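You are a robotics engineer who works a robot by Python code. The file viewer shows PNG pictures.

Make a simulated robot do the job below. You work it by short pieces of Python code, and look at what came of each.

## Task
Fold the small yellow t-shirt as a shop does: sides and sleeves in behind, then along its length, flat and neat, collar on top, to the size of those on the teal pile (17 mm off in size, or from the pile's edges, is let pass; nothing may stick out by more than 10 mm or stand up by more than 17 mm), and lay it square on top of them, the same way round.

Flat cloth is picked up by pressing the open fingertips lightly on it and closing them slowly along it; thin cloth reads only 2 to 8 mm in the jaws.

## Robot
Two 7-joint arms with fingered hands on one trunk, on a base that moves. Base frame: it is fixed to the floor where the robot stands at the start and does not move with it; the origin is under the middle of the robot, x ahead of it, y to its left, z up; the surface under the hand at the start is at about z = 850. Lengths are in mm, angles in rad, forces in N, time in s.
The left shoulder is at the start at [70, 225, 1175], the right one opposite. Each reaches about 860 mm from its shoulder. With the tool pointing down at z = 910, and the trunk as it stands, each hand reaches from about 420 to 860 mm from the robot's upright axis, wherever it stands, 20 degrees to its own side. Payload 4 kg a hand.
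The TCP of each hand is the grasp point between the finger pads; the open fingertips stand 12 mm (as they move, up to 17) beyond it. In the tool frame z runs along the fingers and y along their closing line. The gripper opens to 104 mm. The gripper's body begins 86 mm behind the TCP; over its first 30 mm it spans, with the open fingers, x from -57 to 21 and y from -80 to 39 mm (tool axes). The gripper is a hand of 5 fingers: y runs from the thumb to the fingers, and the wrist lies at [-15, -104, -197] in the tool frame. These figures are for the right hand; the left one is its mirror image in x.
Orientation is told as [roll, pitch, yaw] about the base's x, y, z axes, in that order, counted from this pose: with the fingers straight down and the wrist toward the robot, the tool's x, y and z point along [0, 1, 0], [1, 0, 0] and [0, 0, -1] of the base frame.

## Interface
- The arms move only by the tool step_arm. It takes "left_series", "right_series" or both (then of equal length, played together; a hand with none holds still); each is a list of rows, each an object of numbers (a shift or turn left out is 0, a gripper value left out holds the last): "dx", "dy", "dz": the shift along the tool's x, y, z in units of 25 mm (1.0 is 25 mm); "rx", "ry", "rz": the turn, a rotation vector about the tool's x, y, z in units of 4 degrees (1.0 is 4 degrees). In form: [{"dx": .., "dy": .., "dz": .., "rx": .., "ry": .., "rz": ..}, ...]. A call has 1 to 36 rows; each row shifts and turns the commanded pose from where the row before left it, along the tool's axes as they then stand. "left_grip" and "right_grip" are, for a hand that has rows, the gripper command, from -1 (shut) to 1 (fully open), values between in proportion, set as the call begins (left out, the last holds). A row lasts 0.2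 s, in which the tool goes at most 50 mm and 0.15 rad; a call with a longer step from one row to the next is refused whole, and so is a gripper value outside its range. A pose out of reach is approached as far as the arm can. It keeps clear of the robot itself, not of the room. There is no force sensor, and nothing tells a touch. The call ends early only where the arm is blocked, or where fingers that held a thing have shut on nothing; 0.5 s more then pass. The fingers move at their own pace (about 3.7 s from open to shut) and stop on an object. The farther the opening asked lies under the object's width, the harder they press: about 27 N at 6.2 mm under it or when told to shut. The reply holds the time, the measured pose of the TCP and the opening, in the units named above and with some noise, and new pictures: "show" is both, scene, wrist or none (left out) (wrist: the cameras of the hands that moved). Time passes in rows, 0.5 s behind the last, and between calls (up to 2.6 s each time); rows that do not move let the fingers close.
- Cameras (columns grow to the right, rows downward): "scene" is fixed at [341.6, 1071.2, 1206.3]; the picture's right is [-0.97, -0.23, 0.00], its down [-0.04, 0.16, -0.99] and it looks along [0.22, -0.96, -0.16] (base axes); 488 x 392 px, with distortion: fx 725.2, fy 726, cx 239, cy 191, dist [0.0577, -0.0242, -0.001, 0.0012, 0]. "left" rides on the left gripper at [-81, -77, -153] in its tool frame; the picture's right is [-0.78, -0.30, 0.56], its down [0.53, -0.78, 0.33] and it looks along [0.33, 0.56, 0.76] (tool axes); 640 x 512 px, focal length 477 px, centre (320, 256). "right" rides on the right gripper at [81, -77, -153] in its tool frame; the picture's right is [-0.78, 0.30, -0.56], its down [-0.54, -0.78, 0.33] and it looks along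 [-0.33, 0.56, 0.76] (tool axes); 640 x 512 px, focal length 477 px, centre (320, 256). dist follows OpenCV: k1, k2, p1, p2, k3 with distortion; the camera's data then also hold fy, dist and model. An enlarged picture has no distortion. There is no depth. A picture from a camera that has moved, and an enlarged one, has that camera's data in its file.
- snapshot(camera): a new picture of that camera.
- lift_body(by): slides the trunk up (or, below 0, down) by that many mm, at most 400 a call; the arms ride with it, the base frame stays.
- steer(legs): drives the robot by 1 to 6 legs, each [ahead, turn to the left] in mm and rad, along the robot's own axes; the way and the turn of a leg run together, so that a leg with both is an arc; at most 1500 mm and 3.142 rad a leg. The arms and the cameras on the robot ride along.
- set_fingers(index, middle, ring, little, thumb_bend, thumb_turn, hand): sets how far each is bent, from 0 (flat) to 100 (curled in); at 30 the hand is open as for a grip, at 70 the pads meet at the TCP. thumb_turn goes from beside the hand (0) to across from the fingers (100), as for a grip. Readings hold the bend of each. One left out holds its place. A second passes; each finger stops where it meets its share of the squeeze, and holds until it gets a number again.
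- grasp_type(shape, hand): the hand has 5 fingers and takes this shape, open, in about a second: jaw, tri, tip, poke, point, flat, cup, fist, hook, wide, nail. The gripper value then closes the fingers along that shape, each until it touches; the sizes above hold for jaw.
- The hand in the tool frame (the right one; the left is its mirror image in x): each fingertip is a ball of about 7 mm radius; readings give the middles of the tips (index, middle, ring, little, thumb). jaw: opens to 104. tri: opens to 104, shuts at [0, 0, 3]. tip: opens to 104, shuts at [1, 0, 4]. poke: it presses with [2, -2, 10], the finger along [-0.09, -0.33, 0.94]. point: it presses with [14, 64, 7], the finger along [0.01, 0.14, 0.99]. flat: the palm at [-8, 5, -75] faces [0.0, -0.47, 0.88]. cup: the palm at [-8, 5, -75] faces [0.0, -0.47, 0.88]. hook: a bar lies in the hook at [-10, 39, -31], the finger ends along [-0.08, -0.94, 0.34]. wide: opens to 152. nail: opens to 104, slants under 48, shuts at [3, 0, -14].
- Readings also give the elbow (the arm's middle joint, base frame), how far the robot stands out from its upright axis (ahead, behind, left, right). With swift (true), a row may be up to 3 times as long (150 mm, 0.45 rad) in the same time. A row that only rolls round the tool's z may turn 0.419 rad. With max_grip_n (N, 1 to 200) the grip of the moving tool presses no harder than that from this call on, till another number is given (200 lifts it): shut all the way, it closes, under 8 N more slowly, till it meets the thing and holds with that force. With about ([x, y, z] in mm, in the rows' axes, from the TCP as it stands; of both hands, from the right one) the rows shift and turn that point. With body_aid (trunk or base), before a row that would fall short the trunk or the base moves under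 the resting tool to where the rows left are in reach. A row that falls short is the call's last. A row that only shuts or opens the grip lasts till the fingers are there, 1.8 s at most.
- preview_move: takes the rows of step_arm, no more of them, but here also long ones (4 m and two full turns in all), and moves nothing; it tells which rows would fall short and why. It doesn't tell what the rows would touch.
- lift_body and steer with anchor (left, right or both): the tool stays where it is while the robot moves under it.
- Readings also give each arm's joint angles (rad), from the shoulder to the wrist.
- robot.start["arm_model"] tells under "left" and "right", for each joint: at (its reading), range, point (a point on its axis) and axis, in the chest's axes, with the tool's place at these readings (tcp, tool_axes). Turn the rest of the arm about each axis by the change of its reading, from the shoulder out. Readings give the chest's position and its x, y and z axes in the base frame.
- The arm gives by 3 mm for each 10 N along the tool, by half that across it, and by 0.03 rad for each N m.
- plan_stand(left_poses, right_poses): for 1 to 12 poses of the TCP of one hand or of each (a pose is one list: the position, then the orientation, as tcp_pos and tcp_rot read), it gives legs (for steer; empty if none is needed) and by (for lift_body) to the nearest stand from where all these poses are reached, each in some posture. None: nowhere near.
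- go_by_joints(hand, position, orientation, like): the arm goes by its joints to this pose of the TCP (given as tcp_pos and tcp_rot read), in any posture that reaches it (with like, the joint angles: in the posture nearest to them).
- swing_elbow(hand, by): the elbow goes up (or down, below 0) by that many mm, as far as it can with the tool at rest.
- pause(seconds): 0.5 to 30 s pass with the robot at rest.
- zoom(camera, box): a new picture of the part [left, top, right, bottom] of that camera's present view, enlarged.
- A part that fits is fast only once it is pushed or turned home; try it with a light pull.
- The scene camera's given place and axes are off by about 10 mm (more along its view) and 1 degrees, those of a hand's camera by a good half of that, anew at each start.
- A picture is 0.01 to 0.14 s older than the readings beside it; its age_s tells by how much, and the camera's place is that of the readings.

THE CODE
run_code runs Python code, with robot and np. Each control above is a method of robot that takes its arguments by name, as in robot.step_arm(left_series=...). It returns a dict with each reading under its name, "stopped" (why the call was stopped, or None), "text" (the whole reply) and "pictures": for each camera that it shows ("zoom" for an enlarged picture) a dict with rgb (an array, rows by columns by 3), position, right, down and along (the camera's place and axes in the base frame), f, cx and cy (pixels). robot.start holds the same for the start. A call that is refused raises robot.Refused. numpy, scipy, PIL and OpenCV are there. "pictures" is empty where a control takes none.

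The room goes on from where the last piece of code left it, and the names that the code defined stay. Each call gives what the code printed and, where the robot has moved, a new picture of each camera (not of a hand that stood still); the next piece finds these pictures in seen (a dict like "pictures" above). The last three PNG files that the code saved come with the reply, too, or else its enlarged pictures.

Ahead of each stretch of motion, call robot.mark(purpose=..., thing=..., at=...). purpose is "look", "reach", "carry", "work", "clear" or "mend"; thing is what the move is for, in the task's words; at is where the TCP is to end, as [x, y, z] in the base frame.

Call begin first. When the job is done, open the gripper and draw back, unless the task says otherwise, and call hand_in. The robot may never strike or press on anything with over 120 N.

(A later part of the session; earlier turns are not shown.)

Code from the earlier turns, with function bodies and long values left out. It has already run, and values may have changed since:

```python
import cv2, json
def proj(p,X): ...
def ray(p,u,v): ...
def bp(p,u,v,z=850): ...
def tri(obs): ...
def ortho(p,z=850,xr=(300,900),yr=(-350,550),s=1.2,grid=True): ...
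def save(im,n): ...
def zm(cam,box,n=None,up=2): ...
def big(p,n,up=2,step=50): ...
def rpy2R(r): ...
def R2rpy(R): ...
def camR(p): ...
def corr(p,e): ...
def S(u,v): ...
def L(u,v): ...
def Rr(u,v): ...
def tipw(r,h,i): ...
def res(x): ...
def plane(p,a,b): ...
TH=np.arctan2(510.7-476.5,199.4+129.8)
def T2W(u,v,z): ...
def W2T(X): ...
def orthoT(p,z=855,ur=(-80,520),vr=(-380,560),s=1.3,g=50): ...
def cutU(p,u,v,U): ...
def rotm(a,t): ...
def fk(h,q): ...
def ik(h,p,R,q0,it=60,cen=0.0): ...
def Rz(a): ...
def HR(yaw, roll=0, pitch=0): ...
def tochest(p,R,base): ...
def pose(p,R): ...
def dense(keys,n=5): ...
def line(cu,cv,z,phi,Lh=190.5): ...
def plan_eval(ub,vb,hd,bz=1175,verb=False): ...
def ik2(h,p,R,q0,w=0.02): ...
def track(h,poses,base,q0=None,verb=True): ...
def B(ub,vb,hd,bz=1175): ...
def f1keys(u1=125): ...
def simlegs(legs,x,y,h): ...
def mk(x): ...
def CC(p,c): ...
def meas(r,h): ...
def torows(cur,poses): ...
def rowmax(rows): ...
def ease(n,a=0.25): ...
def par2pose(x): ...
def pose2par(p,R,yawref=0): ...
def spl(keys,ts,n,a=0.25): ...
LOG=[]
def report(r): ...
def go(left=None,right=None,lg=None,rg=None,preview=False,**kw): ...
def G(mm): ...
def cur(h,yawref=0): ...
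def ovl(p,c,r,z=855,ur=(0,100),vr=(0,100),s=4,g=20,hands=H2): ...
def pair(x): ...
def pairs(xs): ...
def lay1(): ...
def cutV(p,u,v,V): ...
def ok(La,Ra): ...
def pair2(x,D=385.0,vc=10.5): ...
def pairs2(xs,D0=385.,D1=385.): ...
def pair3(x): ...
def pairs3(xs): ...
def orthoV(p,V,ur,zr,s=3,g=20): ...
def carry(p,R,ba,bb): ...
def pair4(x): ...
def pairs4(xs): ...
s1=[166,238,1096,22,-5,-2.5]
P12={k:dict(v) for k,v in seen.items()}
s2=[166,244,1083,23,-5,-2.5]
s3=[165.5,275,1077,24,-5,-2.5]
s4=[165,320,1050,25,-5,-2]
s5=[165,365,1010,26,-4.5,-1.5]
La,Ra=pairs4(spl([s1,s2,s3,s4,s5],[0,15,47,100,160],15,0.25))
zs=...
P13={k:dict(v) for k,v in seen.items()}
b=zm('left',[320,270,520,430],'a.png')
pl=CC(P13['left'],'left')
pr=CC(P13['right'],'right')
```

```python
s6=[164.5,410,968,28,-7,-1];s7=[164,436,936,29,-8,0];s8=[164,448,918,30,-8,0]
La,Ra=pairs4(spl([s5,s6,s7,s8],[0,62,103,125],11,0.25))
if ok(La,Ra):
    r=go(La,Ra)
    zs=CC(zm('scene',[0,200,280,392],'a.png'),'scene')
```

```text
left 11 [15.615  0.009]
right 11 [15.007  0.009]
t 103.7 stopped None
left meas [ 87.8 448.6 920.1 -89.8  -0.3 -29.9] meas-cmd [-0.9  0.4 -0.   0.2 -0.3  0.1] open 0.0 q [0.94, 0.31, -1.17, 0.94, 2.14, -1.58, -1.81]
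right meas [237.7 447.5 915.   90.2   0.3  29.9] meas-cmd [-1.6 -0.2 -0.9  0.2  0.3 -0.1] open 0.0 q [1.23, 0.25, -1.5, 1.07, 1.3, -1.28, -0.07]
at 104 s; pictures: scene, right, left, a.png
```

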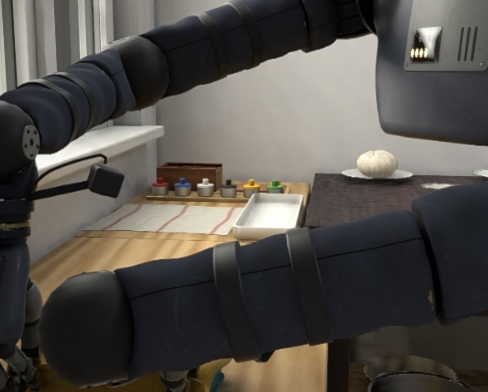

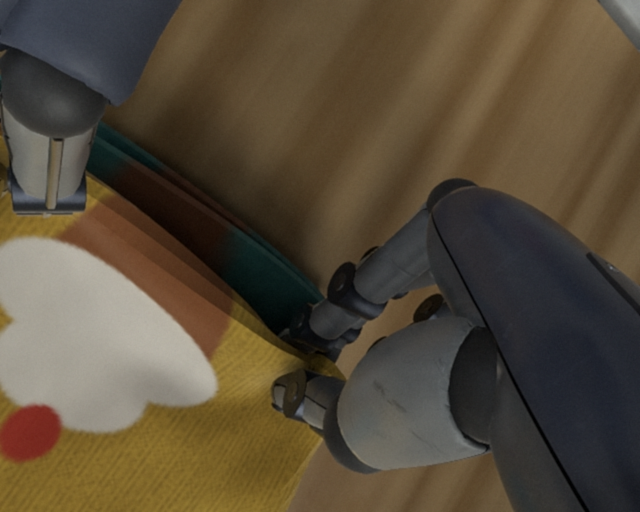

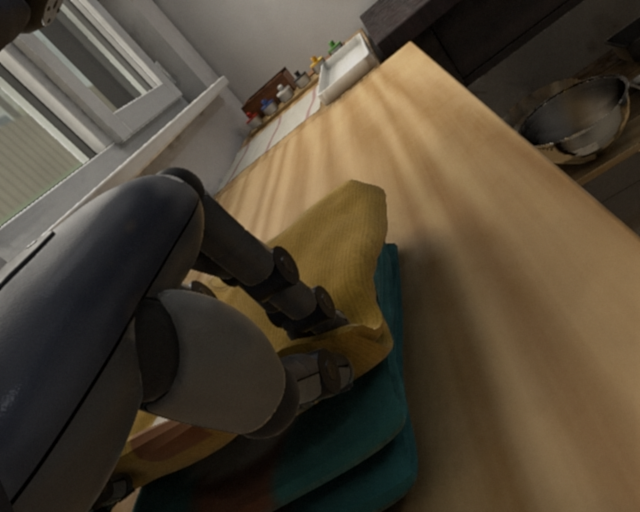

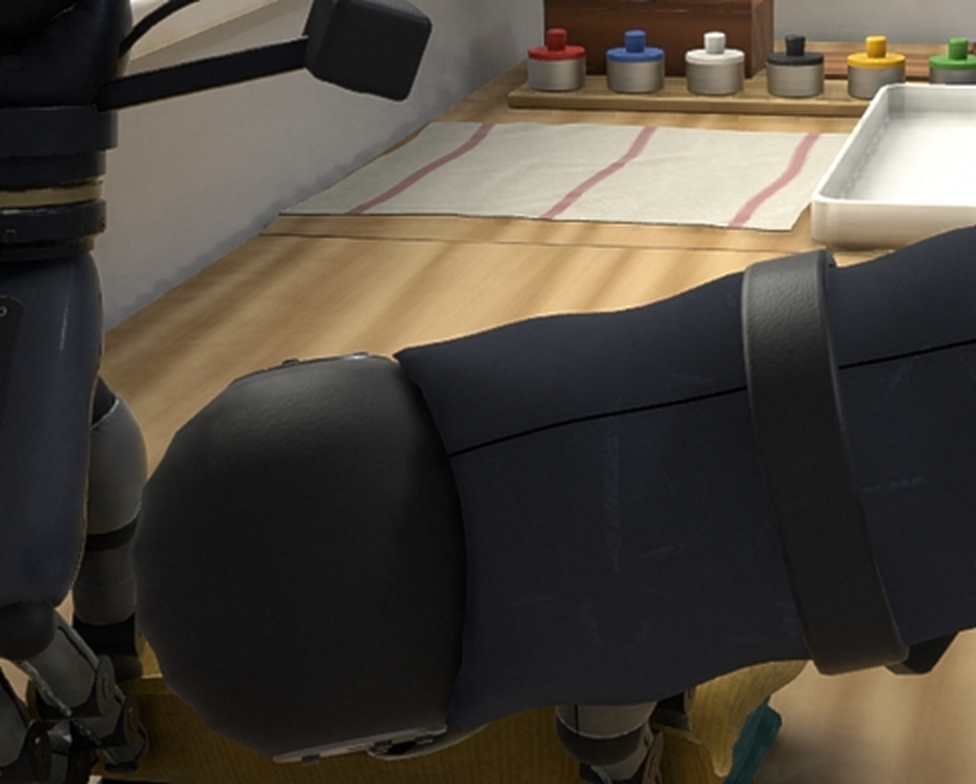

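```python
P14={k:dict(v) for k,v in seen.items()};pl=CC(P14['left'],'left');pr=CC(P14['right'],'right')
print(W2T(pl['position']).round(),W2T(pr['position']).round())
for z in (895,905,915): print(z,'cherry',W2T(bp(pr,29,432,z)).round(),'far edge',W2T(bp(pr,290,510,z)).round(),'near sh',W2T(bp(pl,385,190,z)).round(),W2T(bp(pl,352,181,z)).round(),'near edge',W2T(bp(pl,376,280,z)).round(),W2T(bp(pl,392,345,z)).round())
print('teal',W2T(bp(pl,396,245,875)).round(),W2T(bp(pl,408,420,875)).round(),W2T(bp(pl,416,475,858)).round())
a=zm('left',[260,160,480,336],'a.png');b=zm('left',[240,300,500,512],'b.png',1)
```

```text
[   6.  599. 1017.] [ 159.  463. 1084.]
895 cherry [169. 372. 895.] far edge [278. 384. 895.] near sh [ 55. 288. 895.] [ 81. 229. 895.] near edge [ 73. 386. 895.] [ 70. 440. 895.]
905 cherry [168. 377. 905.] far edge [272. 388. 905.] near sh [ 51. 313. 905.] [ 75. 259. 905.] near edge [ 67. 403. 905.] [ 64. 453. 905.]
915 cherry [168. 382. 915.] far edge [266. 393. 915.] near sh [ 47. 339. 915.] [ 69. 289. 915.] near edge [ 62. 421. 915.] [ 59. 466. 915.]
teal [ 65. 327. 875.] [ 78. 462. 875.] [ 88. 473. 858.]
at 104 s; pictures: a.png, b.png
```

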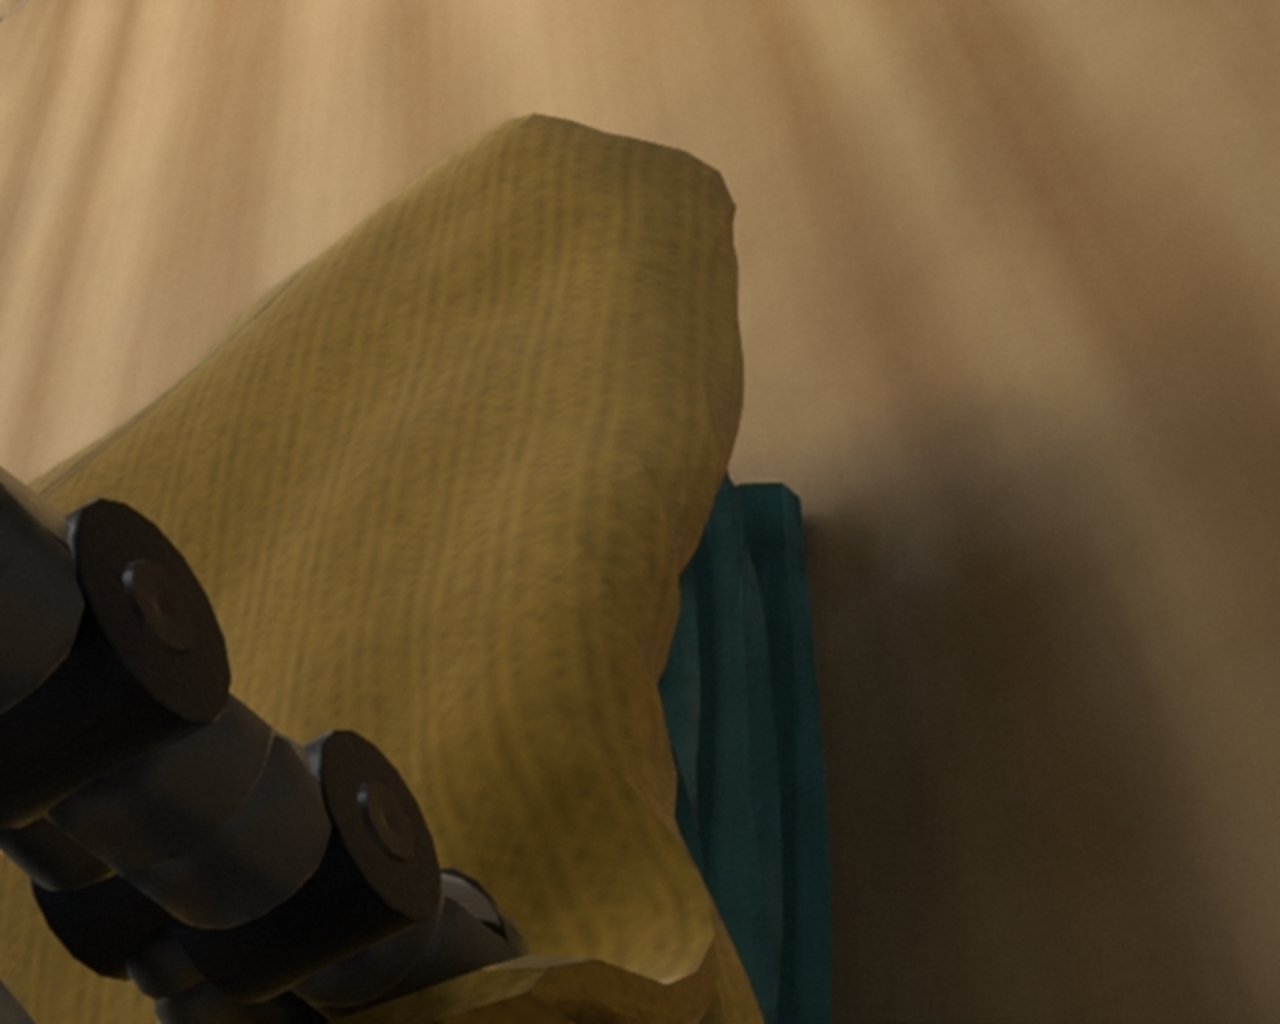

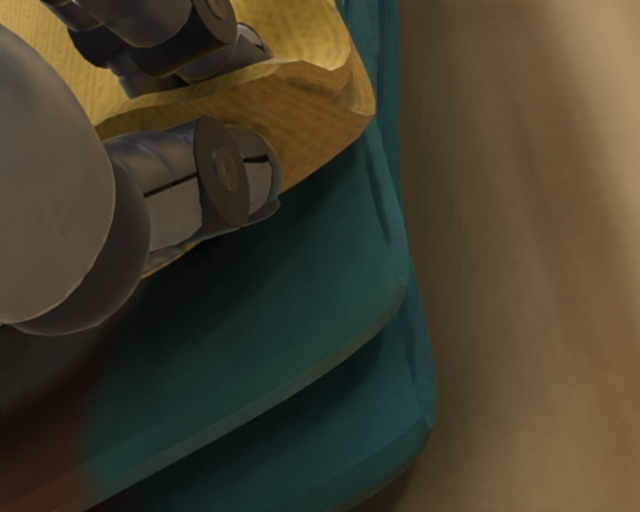

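```python
print('cup at crest',W2T(bp(pr,228,330,925)).round(),W2T(bp(pr,80,222,925)).round())
print('scene bulge',cutV(zs,805/2,668/2,285),'teal corner',cutV(zs,780/2,712/2,275))
s9=[165.5,459,908,30,-5,0]
La,Ra=pairs4(spl([s8,s9],[0,1],5,0.4))
if ok(La,Ra):
    r=go(La,Ra)
    a=zm('left',[260,160,480,336],'a.png',1)
    pl=CC(robot.snapshot(camera='left')['pictures']['left'],'left');pr=CC(robot.snapshot(camera='right')['pictures']['right'],'right')
    save(orthoT(pr,z=912,ur=(100,300),vr=(320,520),s=3.5,g=20),'b.png')
```

```text
cup at crest [202. 442. 925.] [146. 448. 925.]
scene bulge [ 67. 285. 874.] teal corner [ 76. 275. 854.]
left 5 [4.625 0.   ]
right 5 [5.359 0.   ]
t 105.1 stopped None
left meas [ 88.6 457.2 911.6 -90.   -0.1 -29.9] meas-cmd [-1.6 -0.6  1.5 -0.  -0.1  0.1] open 0.0 q [0.94, 0.29, -1.17, 0.86, 2.13, -1.61, -1.86]
right meas [238.4 458.9 906.5  90.1   0.2  30. ] meas-cmd [-2.4 -1.3  0.6  0.1  0.2  0. ] open 0.0 q [1.23, 0.2, -1.49, 0.97, 1.3, -1.27, -0.11]
at 106 s; pictures: scene, right, left, a.png, b.png
```

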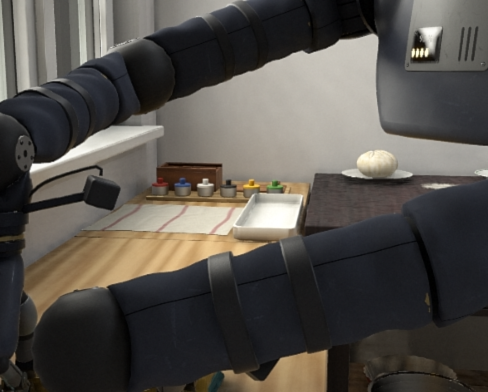

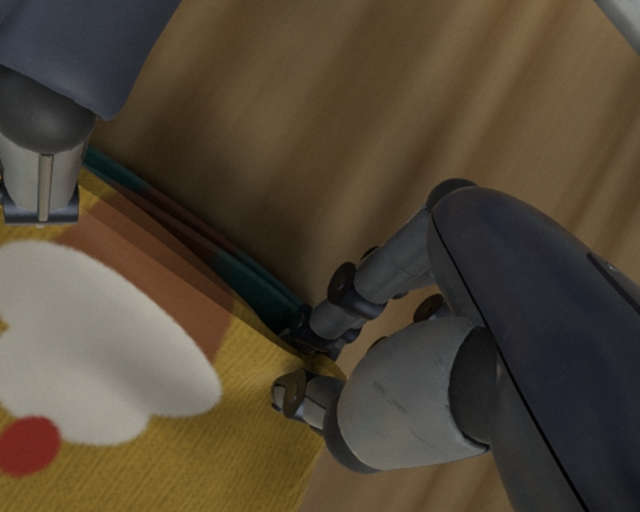

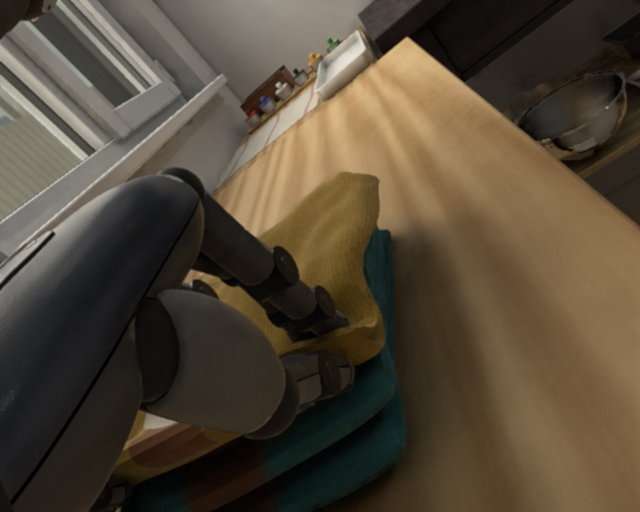

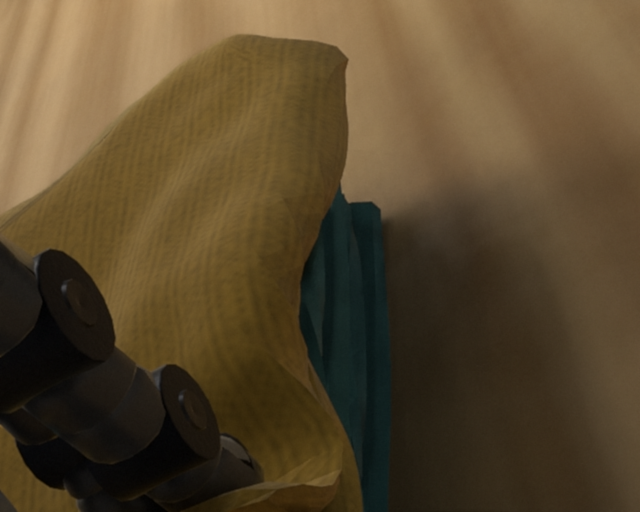

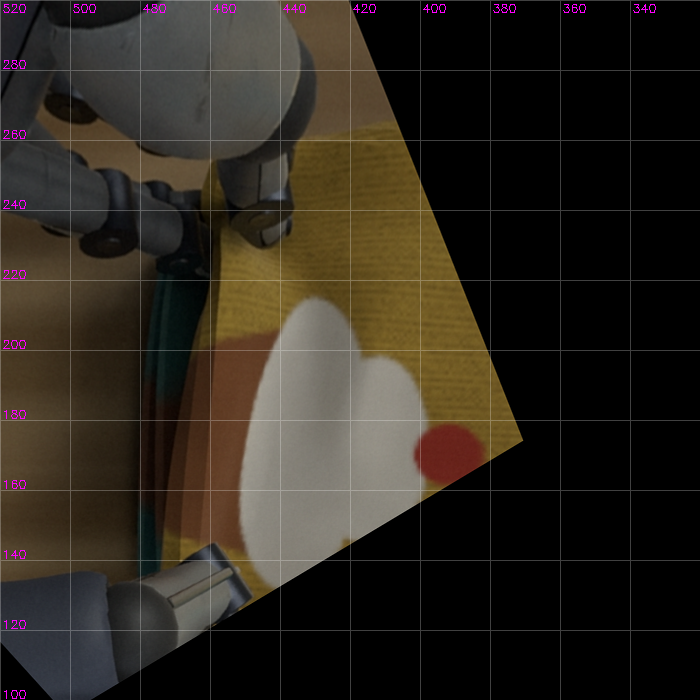

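```python
l0=cur('left',-90);r0=cur('right',90)
d=np.array([0,4,3,0,0,0])
La=[l0,l0+d*.2,l0+d*.6,l0+d]+list(spl([l0+d,l0+[0,22,28,0,0,3],[110,488,990,-88,0,-14],[165,475,1070,-82,0,0]],[0,.22,.56,1],16,0.2))
Ra=[r0,r0+d*.2,r0+d*.6,r0+d]+list(spl([r0+d,r0+[0,20,28,0,0,-3],[255,430,1000,88,0,16],[275,270,1075,82,0,0]],[0,.18,.5,1],16,0.2))
if ok(La,Ra):
    robot.mark(purpose='clear',thing='yellow t-shirt on the teal pile',at=[float(x) for x in T2W(165,475,1070)])
    r=go(La,Ra,G(40),G(40))
```

```text
left 20 [18.504  0.061]
right 20 [30.641  0.053]
t 113.5 stopped None
left meas [ 165.   475.1 1069.2  -81.8   -0.2    0.1] meas-cmd [-0.   0.1 -0.8  0.2 -0.2  0.1] open 39.8 q [1.35, 0.26, -1.28, 1.16, 1.9, -1.49, -1.25]
right meas [ 274.   269.9 1074.1   82.     0.2    0. ] meas-cmd [-1.  -0.1 -0.9 -0.   0.2  0. ] open 42.0 q [1.21, 1.2, -1.24, 2.02, 1.42, -0.98, 0.06]
at 114 s; pictures: scene, right, left
```

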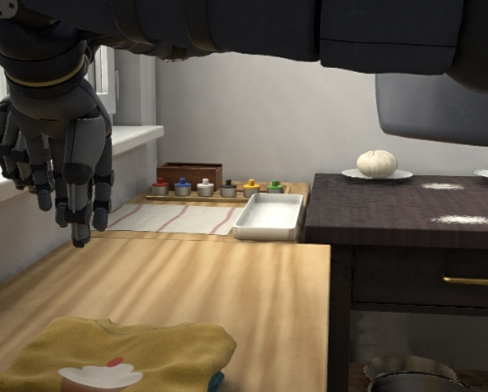

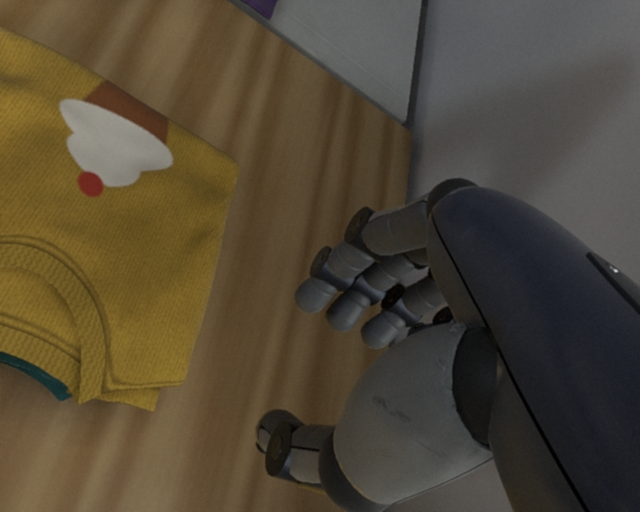

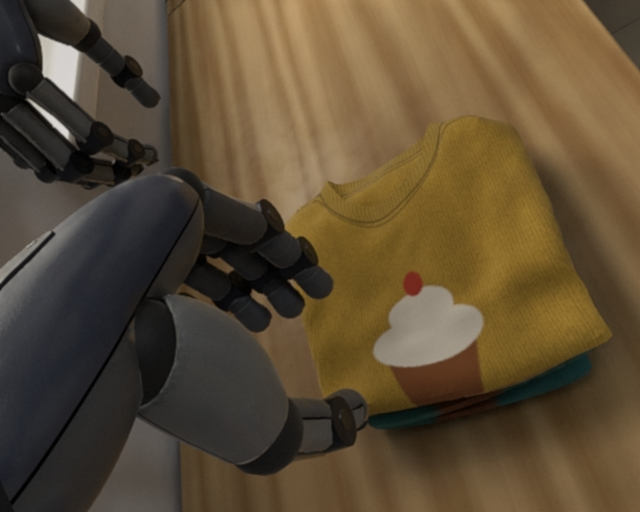

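```python
P15={k:dict(v) for k,v in seen.items()};pl=CC(P15['left'],'left');pr=CC(P15['right'],'right')
print(W2T(pl['position']).round(),W2T(pr['position']).round())
za=zm('left',[270,100,640,440],'a.png');zb=zm('right',[0,0,340,430],'b.png');zc=zm('scene',[0,290,250,392],'c.png')
```

```text
[  72.  544. 1228.] [ 186.  212. 1229.]
at 114 s; pictures: a.png, b.png, c.png
```

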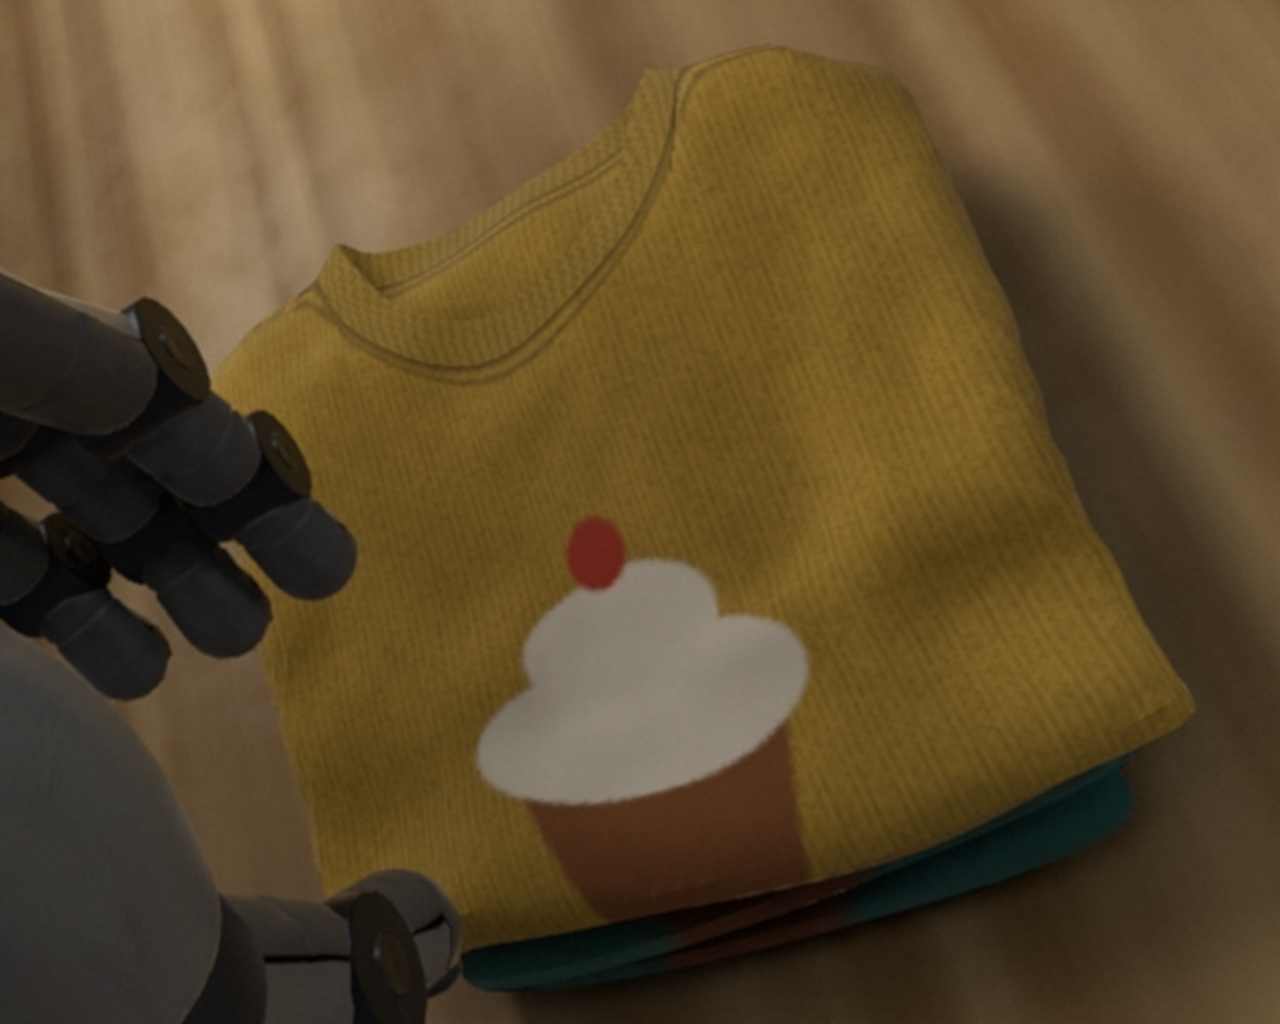

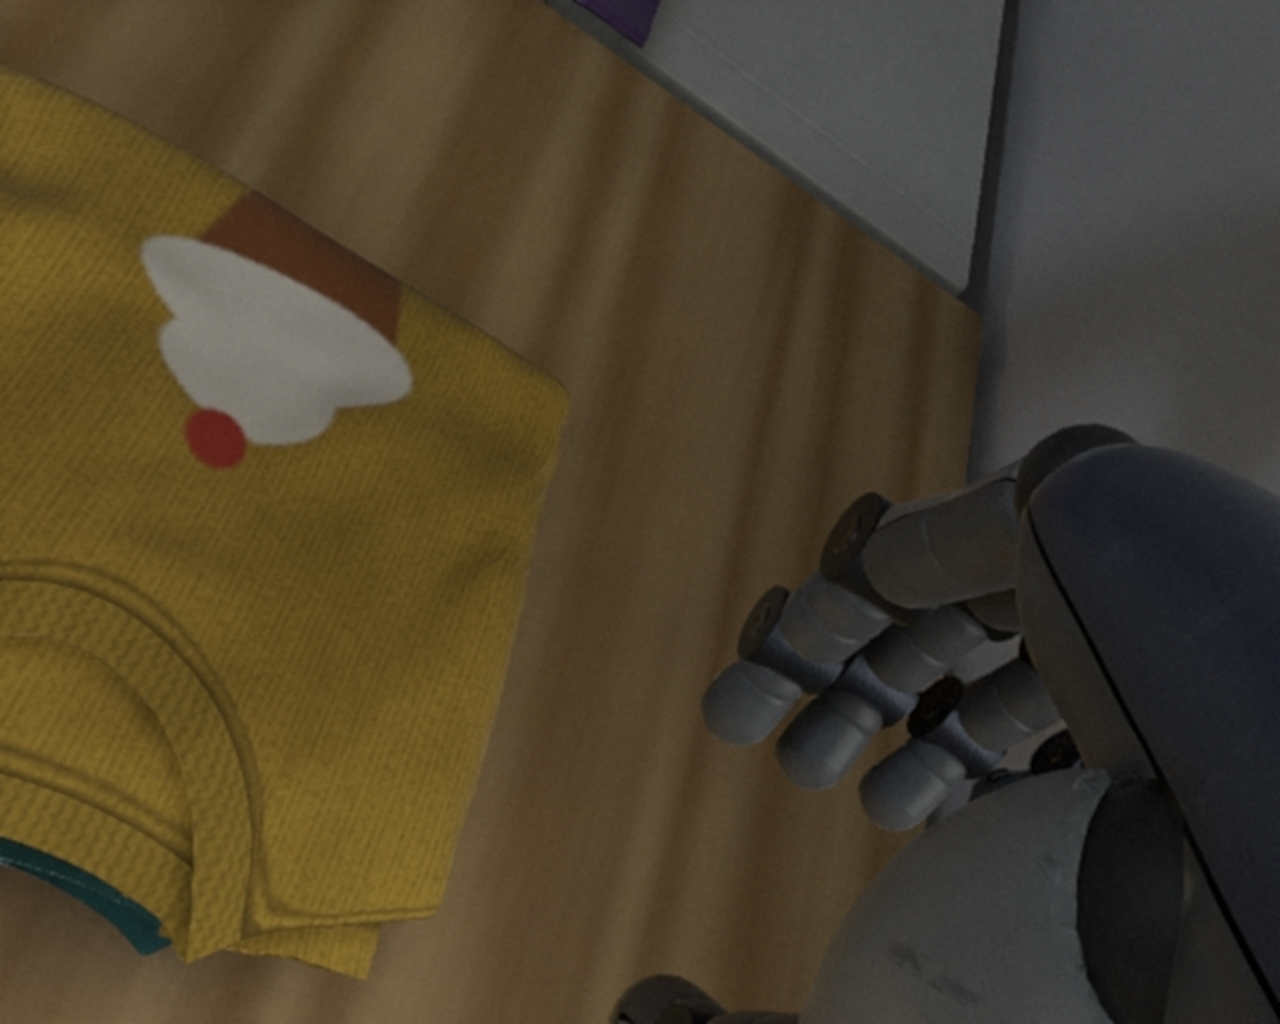

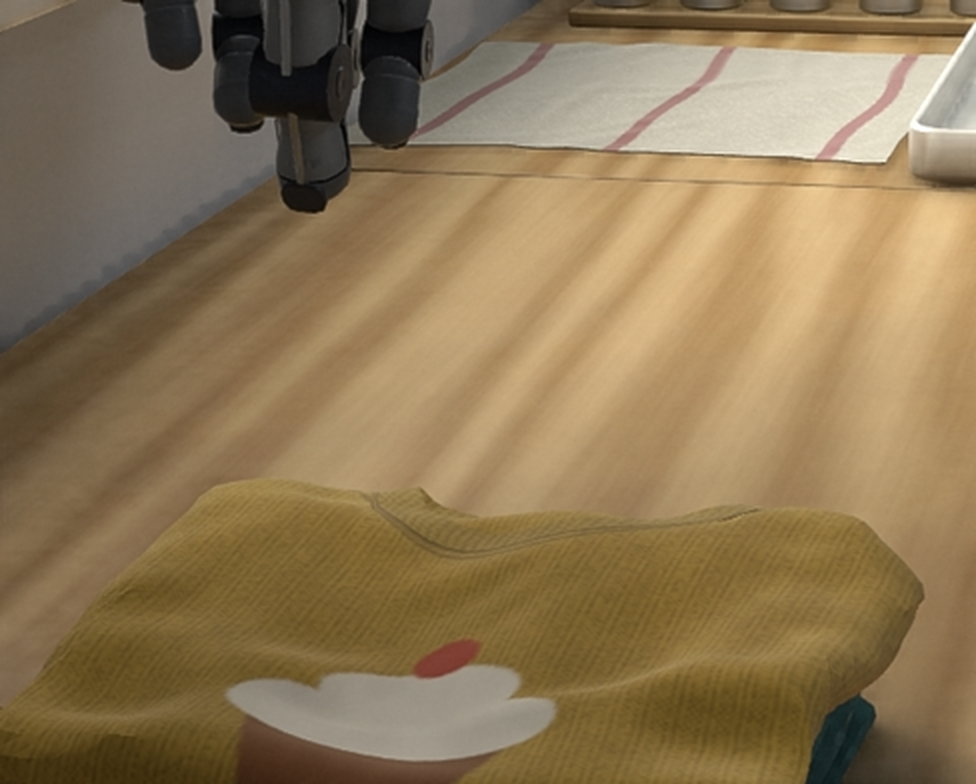

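```python
ZA=CC(za,'left');ZB=CC(zb,'right');ZC=CC(zc,'scene')
def T3(n,*obs):
    X_,e=tri([(p,u/2-.25,v/2-.25) for p,u,v in obs]);print(n,W2T(X_).round(1),[x.tolist() for x in e]);return W2T(X_)
T3('cherry',(ZA,596,553),(ZB,216,438),(ZC,447,658))
T3('collar tip far',(ZA,338,245),(ZB,188,962),(ZC,420,488))
T3('collar base far',(ZA,315,288),(ZB,250,932),(ZC,372,494))
T3('icing far',(ZA,478,755),(ZB,412,382),(ZC,227,695))
T3('icing near',(ZA,807,665),(ZB,143,250),(ZC,556,708))
T3('icing notch far',(ZA,532,686),(ZB,335,408),(ZC,318,688))
T3('icing notch near',(ZA,719,617),(ZB,175,317),(ZC,516,698))
T3('cup top far',(ZA,527,802),(ZB,395,343),(ZC,245,714))
T3('cup top near',(ZA,788,718),(ZB,203,240),(ZC,526,740))
T3('collar base near',(ZA,683,72),(ZC,757,509))
T3('shoulder near outer',(ZA,897,75),(ZC,923,592))
T3('shoulder near top',(ZA,785,48),(ZC,835,511))
T3('shoulder far',(ZB,437,912),(ZC,205,494))
for z in (885,895,905,915):
    print(z,'hem corner far',W2T(bp(ZB,368/2,978/2,z)).round(),'fold corner far',W2T(bp(ZB,570/2,395/2,z)).round(),'fold corner near',W2T(bp(ZA,1194/2,708/2,z)).round(),'tip near',W2T(bp(ZA,645/2,70/2,z)).round())
print('teal tip',W2T(bp(ZB,148/2,955/2,882)).round(),W2T(bp(ZB,148/2,955/2,865)).round())
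ims=[orthoT(p,z=905,ur=(30,300),vr=(220,510),s=2.4,g=20) for p in (pl,pr)]
for im in ims:
    pts_=np.array([[(510-v)*2.4,(300-u)*2.4] for u,v in [(74,255),(256,255),(256,474),(74,474)]]).astype(np.int32);cv2.polylines(im,[pts_],True,(0,255,255),1)
save(np.hstack(ims),'a.png')
```

```text
cherry [170.8 389.3 910. ] [[-2.7, -2.4], [-1.6, -2.1], [-1.5, 2.8]]
collar tip far [221.  253.5 905.3] [[-2.0, -0.6], [-3.6, -0.9], [-1.6, 1.2]]
collar base far [232.1 264.5 906.4] [[-2.5, -1.1], [-2.7, -1.3], [-1.0, 1.8]]
icing far [212.2 431.7 917.9] [[-1.4, 1.7], [-2.2, 0.2], [-0.5, -0.7]]
icing near [130.9 434.4 916. ] [[-4.7, -10.2], [0.3, -6.1], [-3.5, 8.5]]
icing notch far [195.8 415.8 911.9] [[-2.0, -3.2], [-0.9, -2.1], [-1.9, 2.9]]
icing notch near [145.9 418.1 913. ] [[-1.7, -4.1], [-2.5, -3.1], [-4.4, 3.4]]
cup top far [203.2 444.4 917.4] [[-2.5, -2.9], [-0.6, -1.9], [-1.1, 2.9]]
cup top near [138.9 445.8 914.6] [[-2.1, -5.7], [-7.5, -5.5], [-11.2, 4.5]]
collar base near [107.5 273.1 912.7] [[-5.6, 5.3], [6.6, -0.9]]
shoulder near outer [ 58.4 298.  899.2] [[-1.0, 0.9], [1.1, -0.3]]
shoulder near top [ 81.8 289.7 919.7] [[-5.8, 5.7], [6.5, -1.3]]
shoulder far [276.8 282.5 911.9] [[-0.2, 0.0], [-0.1, -0.1]]
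885 hem corner far [272. 265. 885.] fold corner far [270. 485. 885.] fold corner near [ 66. 467. 885.] tip near [116. 240. 885.]
895 hem corner far [269. 264. 895.] fold corner far [268. 477. 895.] fold corner near [ 67. 470. 895.] tip near [115. 249. 895.]
905 hem corner far [267. 262. 905.] fold corner far [265. 469. 905.] fold corner near [ 67. 472. 905.] tip near [114. 258. 905.]
915 hem corner far [264. 260. 915.] fold corner far [263. 461. 915.] fold corner near [ 67. 474. 915.] tip near [112. 267. 915.]
teal tip [216. 255. 882.] [217. 258. 865.]
at 114 s; pictures: a.png
```

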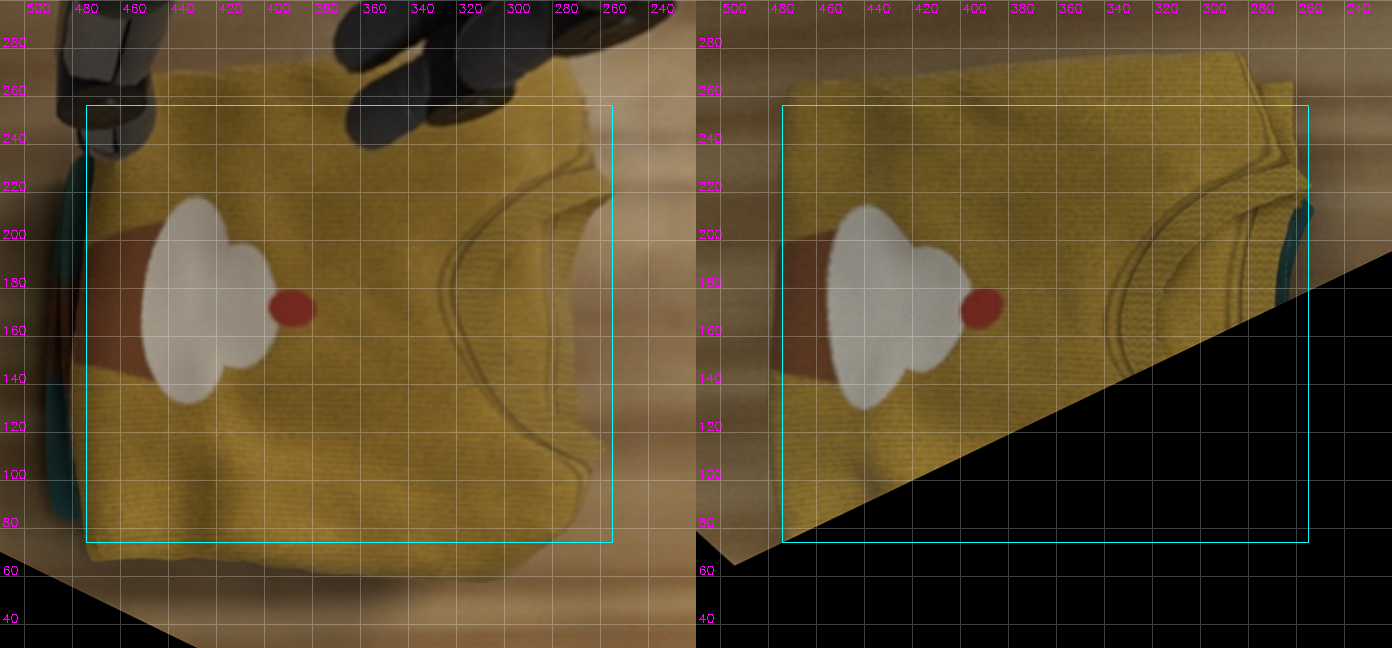

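```python
r=LOG[-1];qL=np.array(r['left_joint angles']);qR=np.array(r['right_joint angles'])
b1m=np.array(r['robot x, y, heading'])
for lg in ([[-55,0],[-22,-0.68]],[[-55,0],[-22,-0.55]]):
    b=simlegs(lg,*b1m);print(lg,W2T([b[0],b[1],0]).round(),np.degrees(b[2]-TH).round())
    track('right',[par2pose(x) for x in [[140,0,1050,40,0,0],[82,298,960,0,-12,-4],[82,298,915,0,-12,-4],[100,360,1100,10,-12,-4],[110,300,1355,20,-12,-4],[110,200,1320,10,-12,-4],[110,-190,880,0,-12,-4]]],(*b,1299),qR)
za=zm('left',[420,100,560,212],'a.png');zc=zm('scene',[165,305,255,377],'b.png')
```

```text
[[-55, 0], [-22, -0.68]] [-324.  103.    0.] -0.0
right [ 140.   -0. 1050.] err 0.0 0.000 margin 0.33 [ 1.15  0.87 -1.27  2.18  0.99 -1.15  0.6 ] elbow [ -47. -364. 1213.]
right [ 82. 298. 960.] err 0.1 0.001 margin 0.01 [ 1.19 -0.39 -1.76  1.38  0.58 -1.82  1.7 ] elbow [  20.   21. 1186.]
right [ 82. 298. 915.] err 0.1 0.001 margin 0.03 [ 0.95 -0.37 -1.67  1.29  0.28 -1.8   1.56] elbow [ -12.   15. 1122.]
right [ 100.  360. 1100.] err 16.4 0.092 margin 0.00 [ 1.53 -0.4  -1.57  1.42  0.81 -1.7   1.51] elbow [  41.   23. 1288.]
right [ 110.  300. 1355.] err 0.1 0.000 margin 0.16 [ 2.35 -0.24 -1.56  1.3   1.61 -1.51  1.15] elbow [ -31.  -25. 1521.]
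right [ 110.  200. 1320.] err 0.0 0.000 margin 0.40 [ 2.39 -0.   -1.68  1.67  1.64 -1.5   1.4 ] elbow [ -28. -103. 1539.]
right [ 110. -190.  880.] err 0.0 0.000 margin 0.37 [ 1.23  1.1  -2.05  2.15  0.11 -1.15  1.59] elbow [-103. -409. 1234.]
[[-55, 0], [-22, -0.55]] [-324.  101.    0.] 7.0
right [ 140.   -0. 1050.] err 0.0 0.000 margin 0.23 [ 1.11  1.07 -1.24  2.29  0.97 -1.13  0.67] elbow [ -33. -371. 1226.]
right [ 82. 298. 960.] err 0.1 0.001 margin 0.10 [ 1.36 -0.3  -1.87  1.48  0.8  -1.78  1.91] elbow [  59.   39. 1229.]
right [ 82. 298. 915.] err 0.1 0.001 margin 0.12 [ 1.18 -0.28 -1.85  1.4   0.6  -1.78  1.84] elbow [  43.   33. 1175.]
right [ 100.  360. 1100.] err 0.1 0.001 margin 0.02 [ 1.68 -0.39 -1.69  1.37  1.01 -1.71  1.63] elbow [  50.   65. 1329.]
right [ 110.  300. 1355.] err 0.0 0.000 margin 0.28 [ 2.36 -0.12 -1.62  1.41  1.62 -1.54  1.23] elbow [  -5.  -26. 1529.]
right [ 110.  200. 1320.] err 0.0 0.000 margin 0.50 [ 2.45  0.11 -1.76  1.76  1.69 -1.5   1.47] elbow [ -13. -102. 1552.]
right [ 110. -190.  880.] err 0.0 0.000 margin 0.30 [ 1.17  1.26 -2.06  2.22  0.04 -1.17  1.66] elbow [ -85. -407. 1245.]
at 114 s; pictures: a.png, b.png
```

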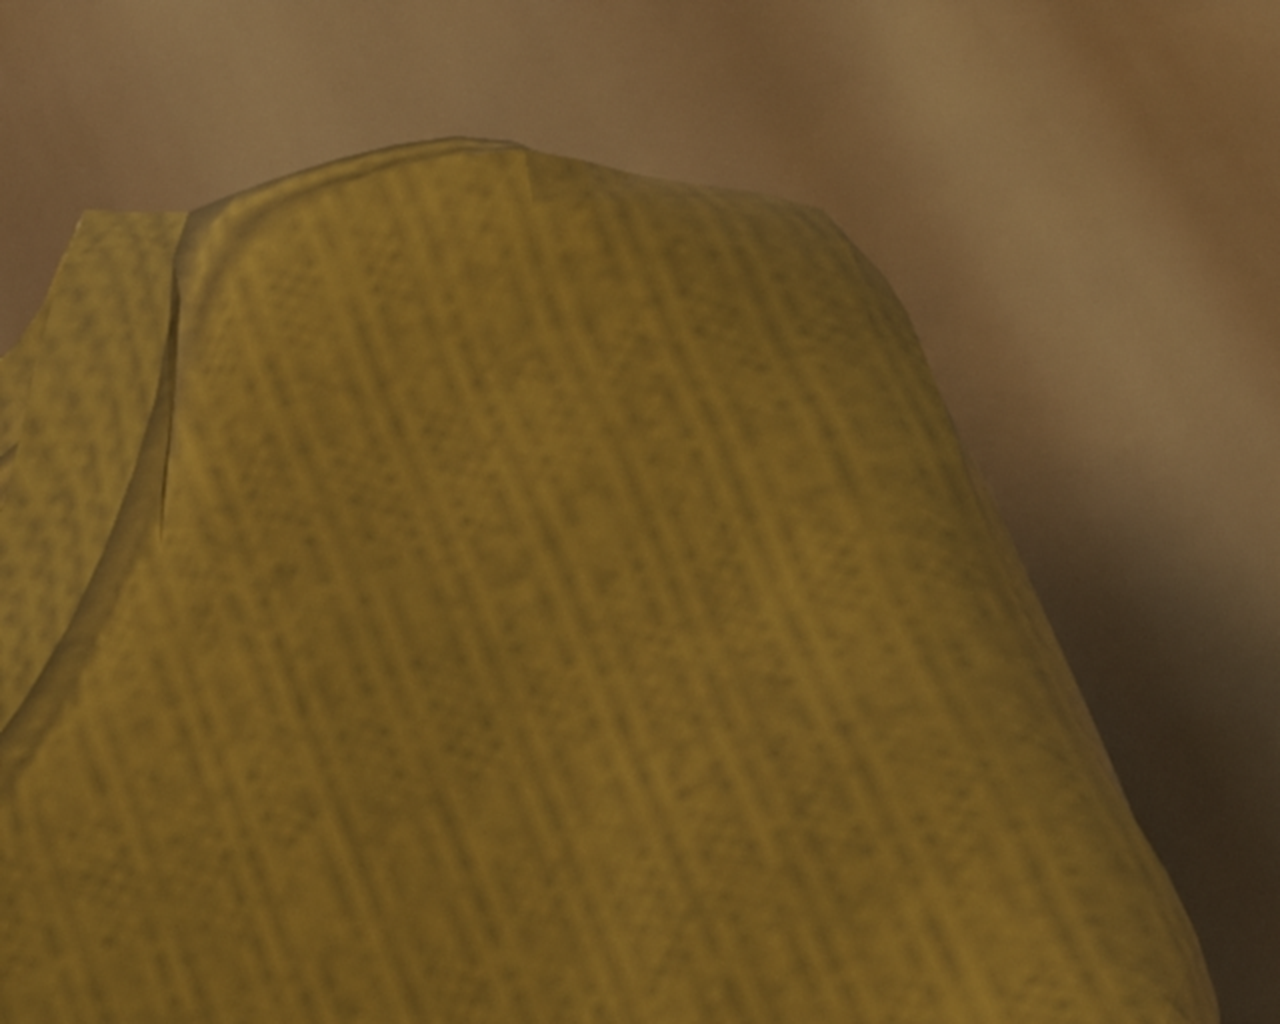

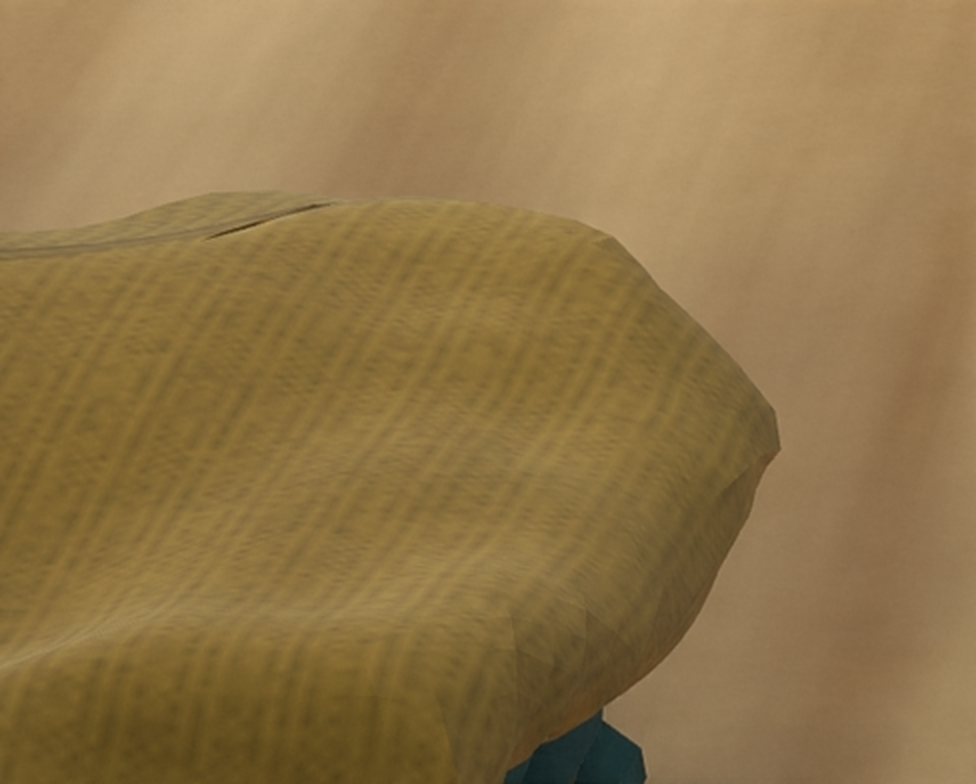

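```python
ZA=CC(za,'left');ZC=CC(zc,'scene')
T3('ridge',(ZA,525,148),(ZC,603,234));T3('outer',(ZA,823,210),(ZC,775,410));T3('collar base',(ZA,188,213),(ZC,335,203))
track('right',[par2pose(x) for x in [[160,290,1000,40,-8,0],[82,298,960,8,-12,-4],[82,298,915,8,-12,-4],[110,360,1100,15,-12,-4],[150,330,1250,25,-12,-4],[150,280,1355,30,-12,-4]]],(*b1m,1299),qR)
l0=cur('left',-90);r0=cur('right',90)
n=18
Ra=spl([r0,[160,290,1010,35,-8,-2],[84,298,950,8,-12,-4]],[0,.6,1],n,0.2)
La=spl([l0,[60,560,1090,-75,0,0]],[0,1],n,0.2)
print(ok(La,Ra))
```

```text
ridge [ 77.9 286.1 915.2] [[-3.6, 3.4], [3.6, -0.8]]
outer [ 59.1 296.2 900.8] [[-0.8, 0.7], [0.8, -0.3]]
collar base [107.1 270.8 911.7] [[-11.8, 10.9], [12.7, -1.7]]
right [ 160.  290. 1000.] err 0.1 0.000 margin 0.14 [ 1.46  0.77 -1.87  2.37  0.6  -1.55  1.64] elbow [ 263.   -3. 1265.]
right [ 82. 298. 960.] err 0.0 0.000 margin 0.31 [ 1.7   0.07 -2.23  2.18  1.14 -1.7   2.66] elbow [ 195.  213. 1330.]
right [ 82. 298. 915.] err 0.0 0.000 margin 0.28 [ 1.55  0.08 -2.27  2.09  1.01 -1.72  2.65] elbow [ 199.  210. 1279.]
right [ 110.  360. 1100.] err 0.0 0.000 margin 0.39 [ 2.14  0.11 -2.09  2.12  1.43 -1.54  2.26] elbow [ 168.  175. 1467.]
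right [ 150.  330. 1250.] err 0.0 0.000 margin 0.35 [ 2.47  0.43 -1.98  2.16  1.6  -1.52  1.74] elbow [ 165.   40. 1535.]
right [ 150.  280. 1355.] err 0.0 0.000 margin 0.34 [ 2.62  0.64 -1.81  2.11  1.75 -1.67  1.41] elbow [ 159.  -41. 1536.]
left 18 [9.455 0.008]
right 18 [16.924  0.099]
True
at 114 s; pictures: scene
```

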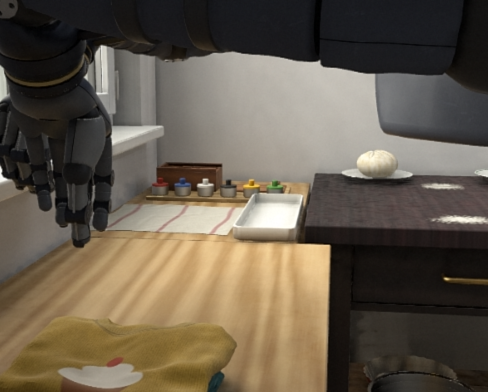

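```python
Ra=spl([r0,[160,290,1010,35,-8,-2],[84,299,950,8,-12,-4],[82,300,930,8,-12,-4]],[0,.54,.88,1],20,0.2)
La=spl([l0,[60,560,1090,-75,0,0]],[0,1],20,0.2)
if ok(La,Ra):
    robot.mark(purpose='mend',thing='yellow t-shirt: take it by the near shoulder to refold the sides narrower',at=[float(x) for x in T2W(82,300,914)])
    r=go(La,Ra,G(44),G(44))
    print([W2T(tipw(r,'right',i)).round(1) for i in range(5)])
    pr=robot.snapshot(camera='right')['pictures']['right']
    save(ovl(pr,'right',r,z=912,ur=(20,180),vr=(230,400),hands=('right',)),'a.png')
    zc=zm('scene',[130,270,270,382],'b.png')
```

```text
left 20 [8.535 0.008]
right 20 [21.233  0.117]
t 117.8 stopped None
left meas [  59.8  560.3 1089.8  -74.9   -0.2    0.2] meas-cmd [-0.2  0.3 -0.2  0.1 -0.2  0.2] open 43.1 q [1.33, 0.67, -1.23, 1.49, 1.96, -1.5, -1.18]
right meas [ 81.  299.9 929.6   8.  -12.2  -3.9] meas-cmd [-1.  -0.1 -0.4  0.  -0.2  0.1] open 44.2 q [1.39, 0.2, -2.06, 2.11, 0.89, -1.93, 2.5]
[array([109.4, 309.5, 926.3]), array([111.3, 292.5, 929.9]), array([113.6, 276.3, 937.4]), array([116.5, 264.7, 952.5]), array([ 51.5, 295.3, 924.9])]
at 118 s; pictures: scene, right, left, a.png, b.png
```

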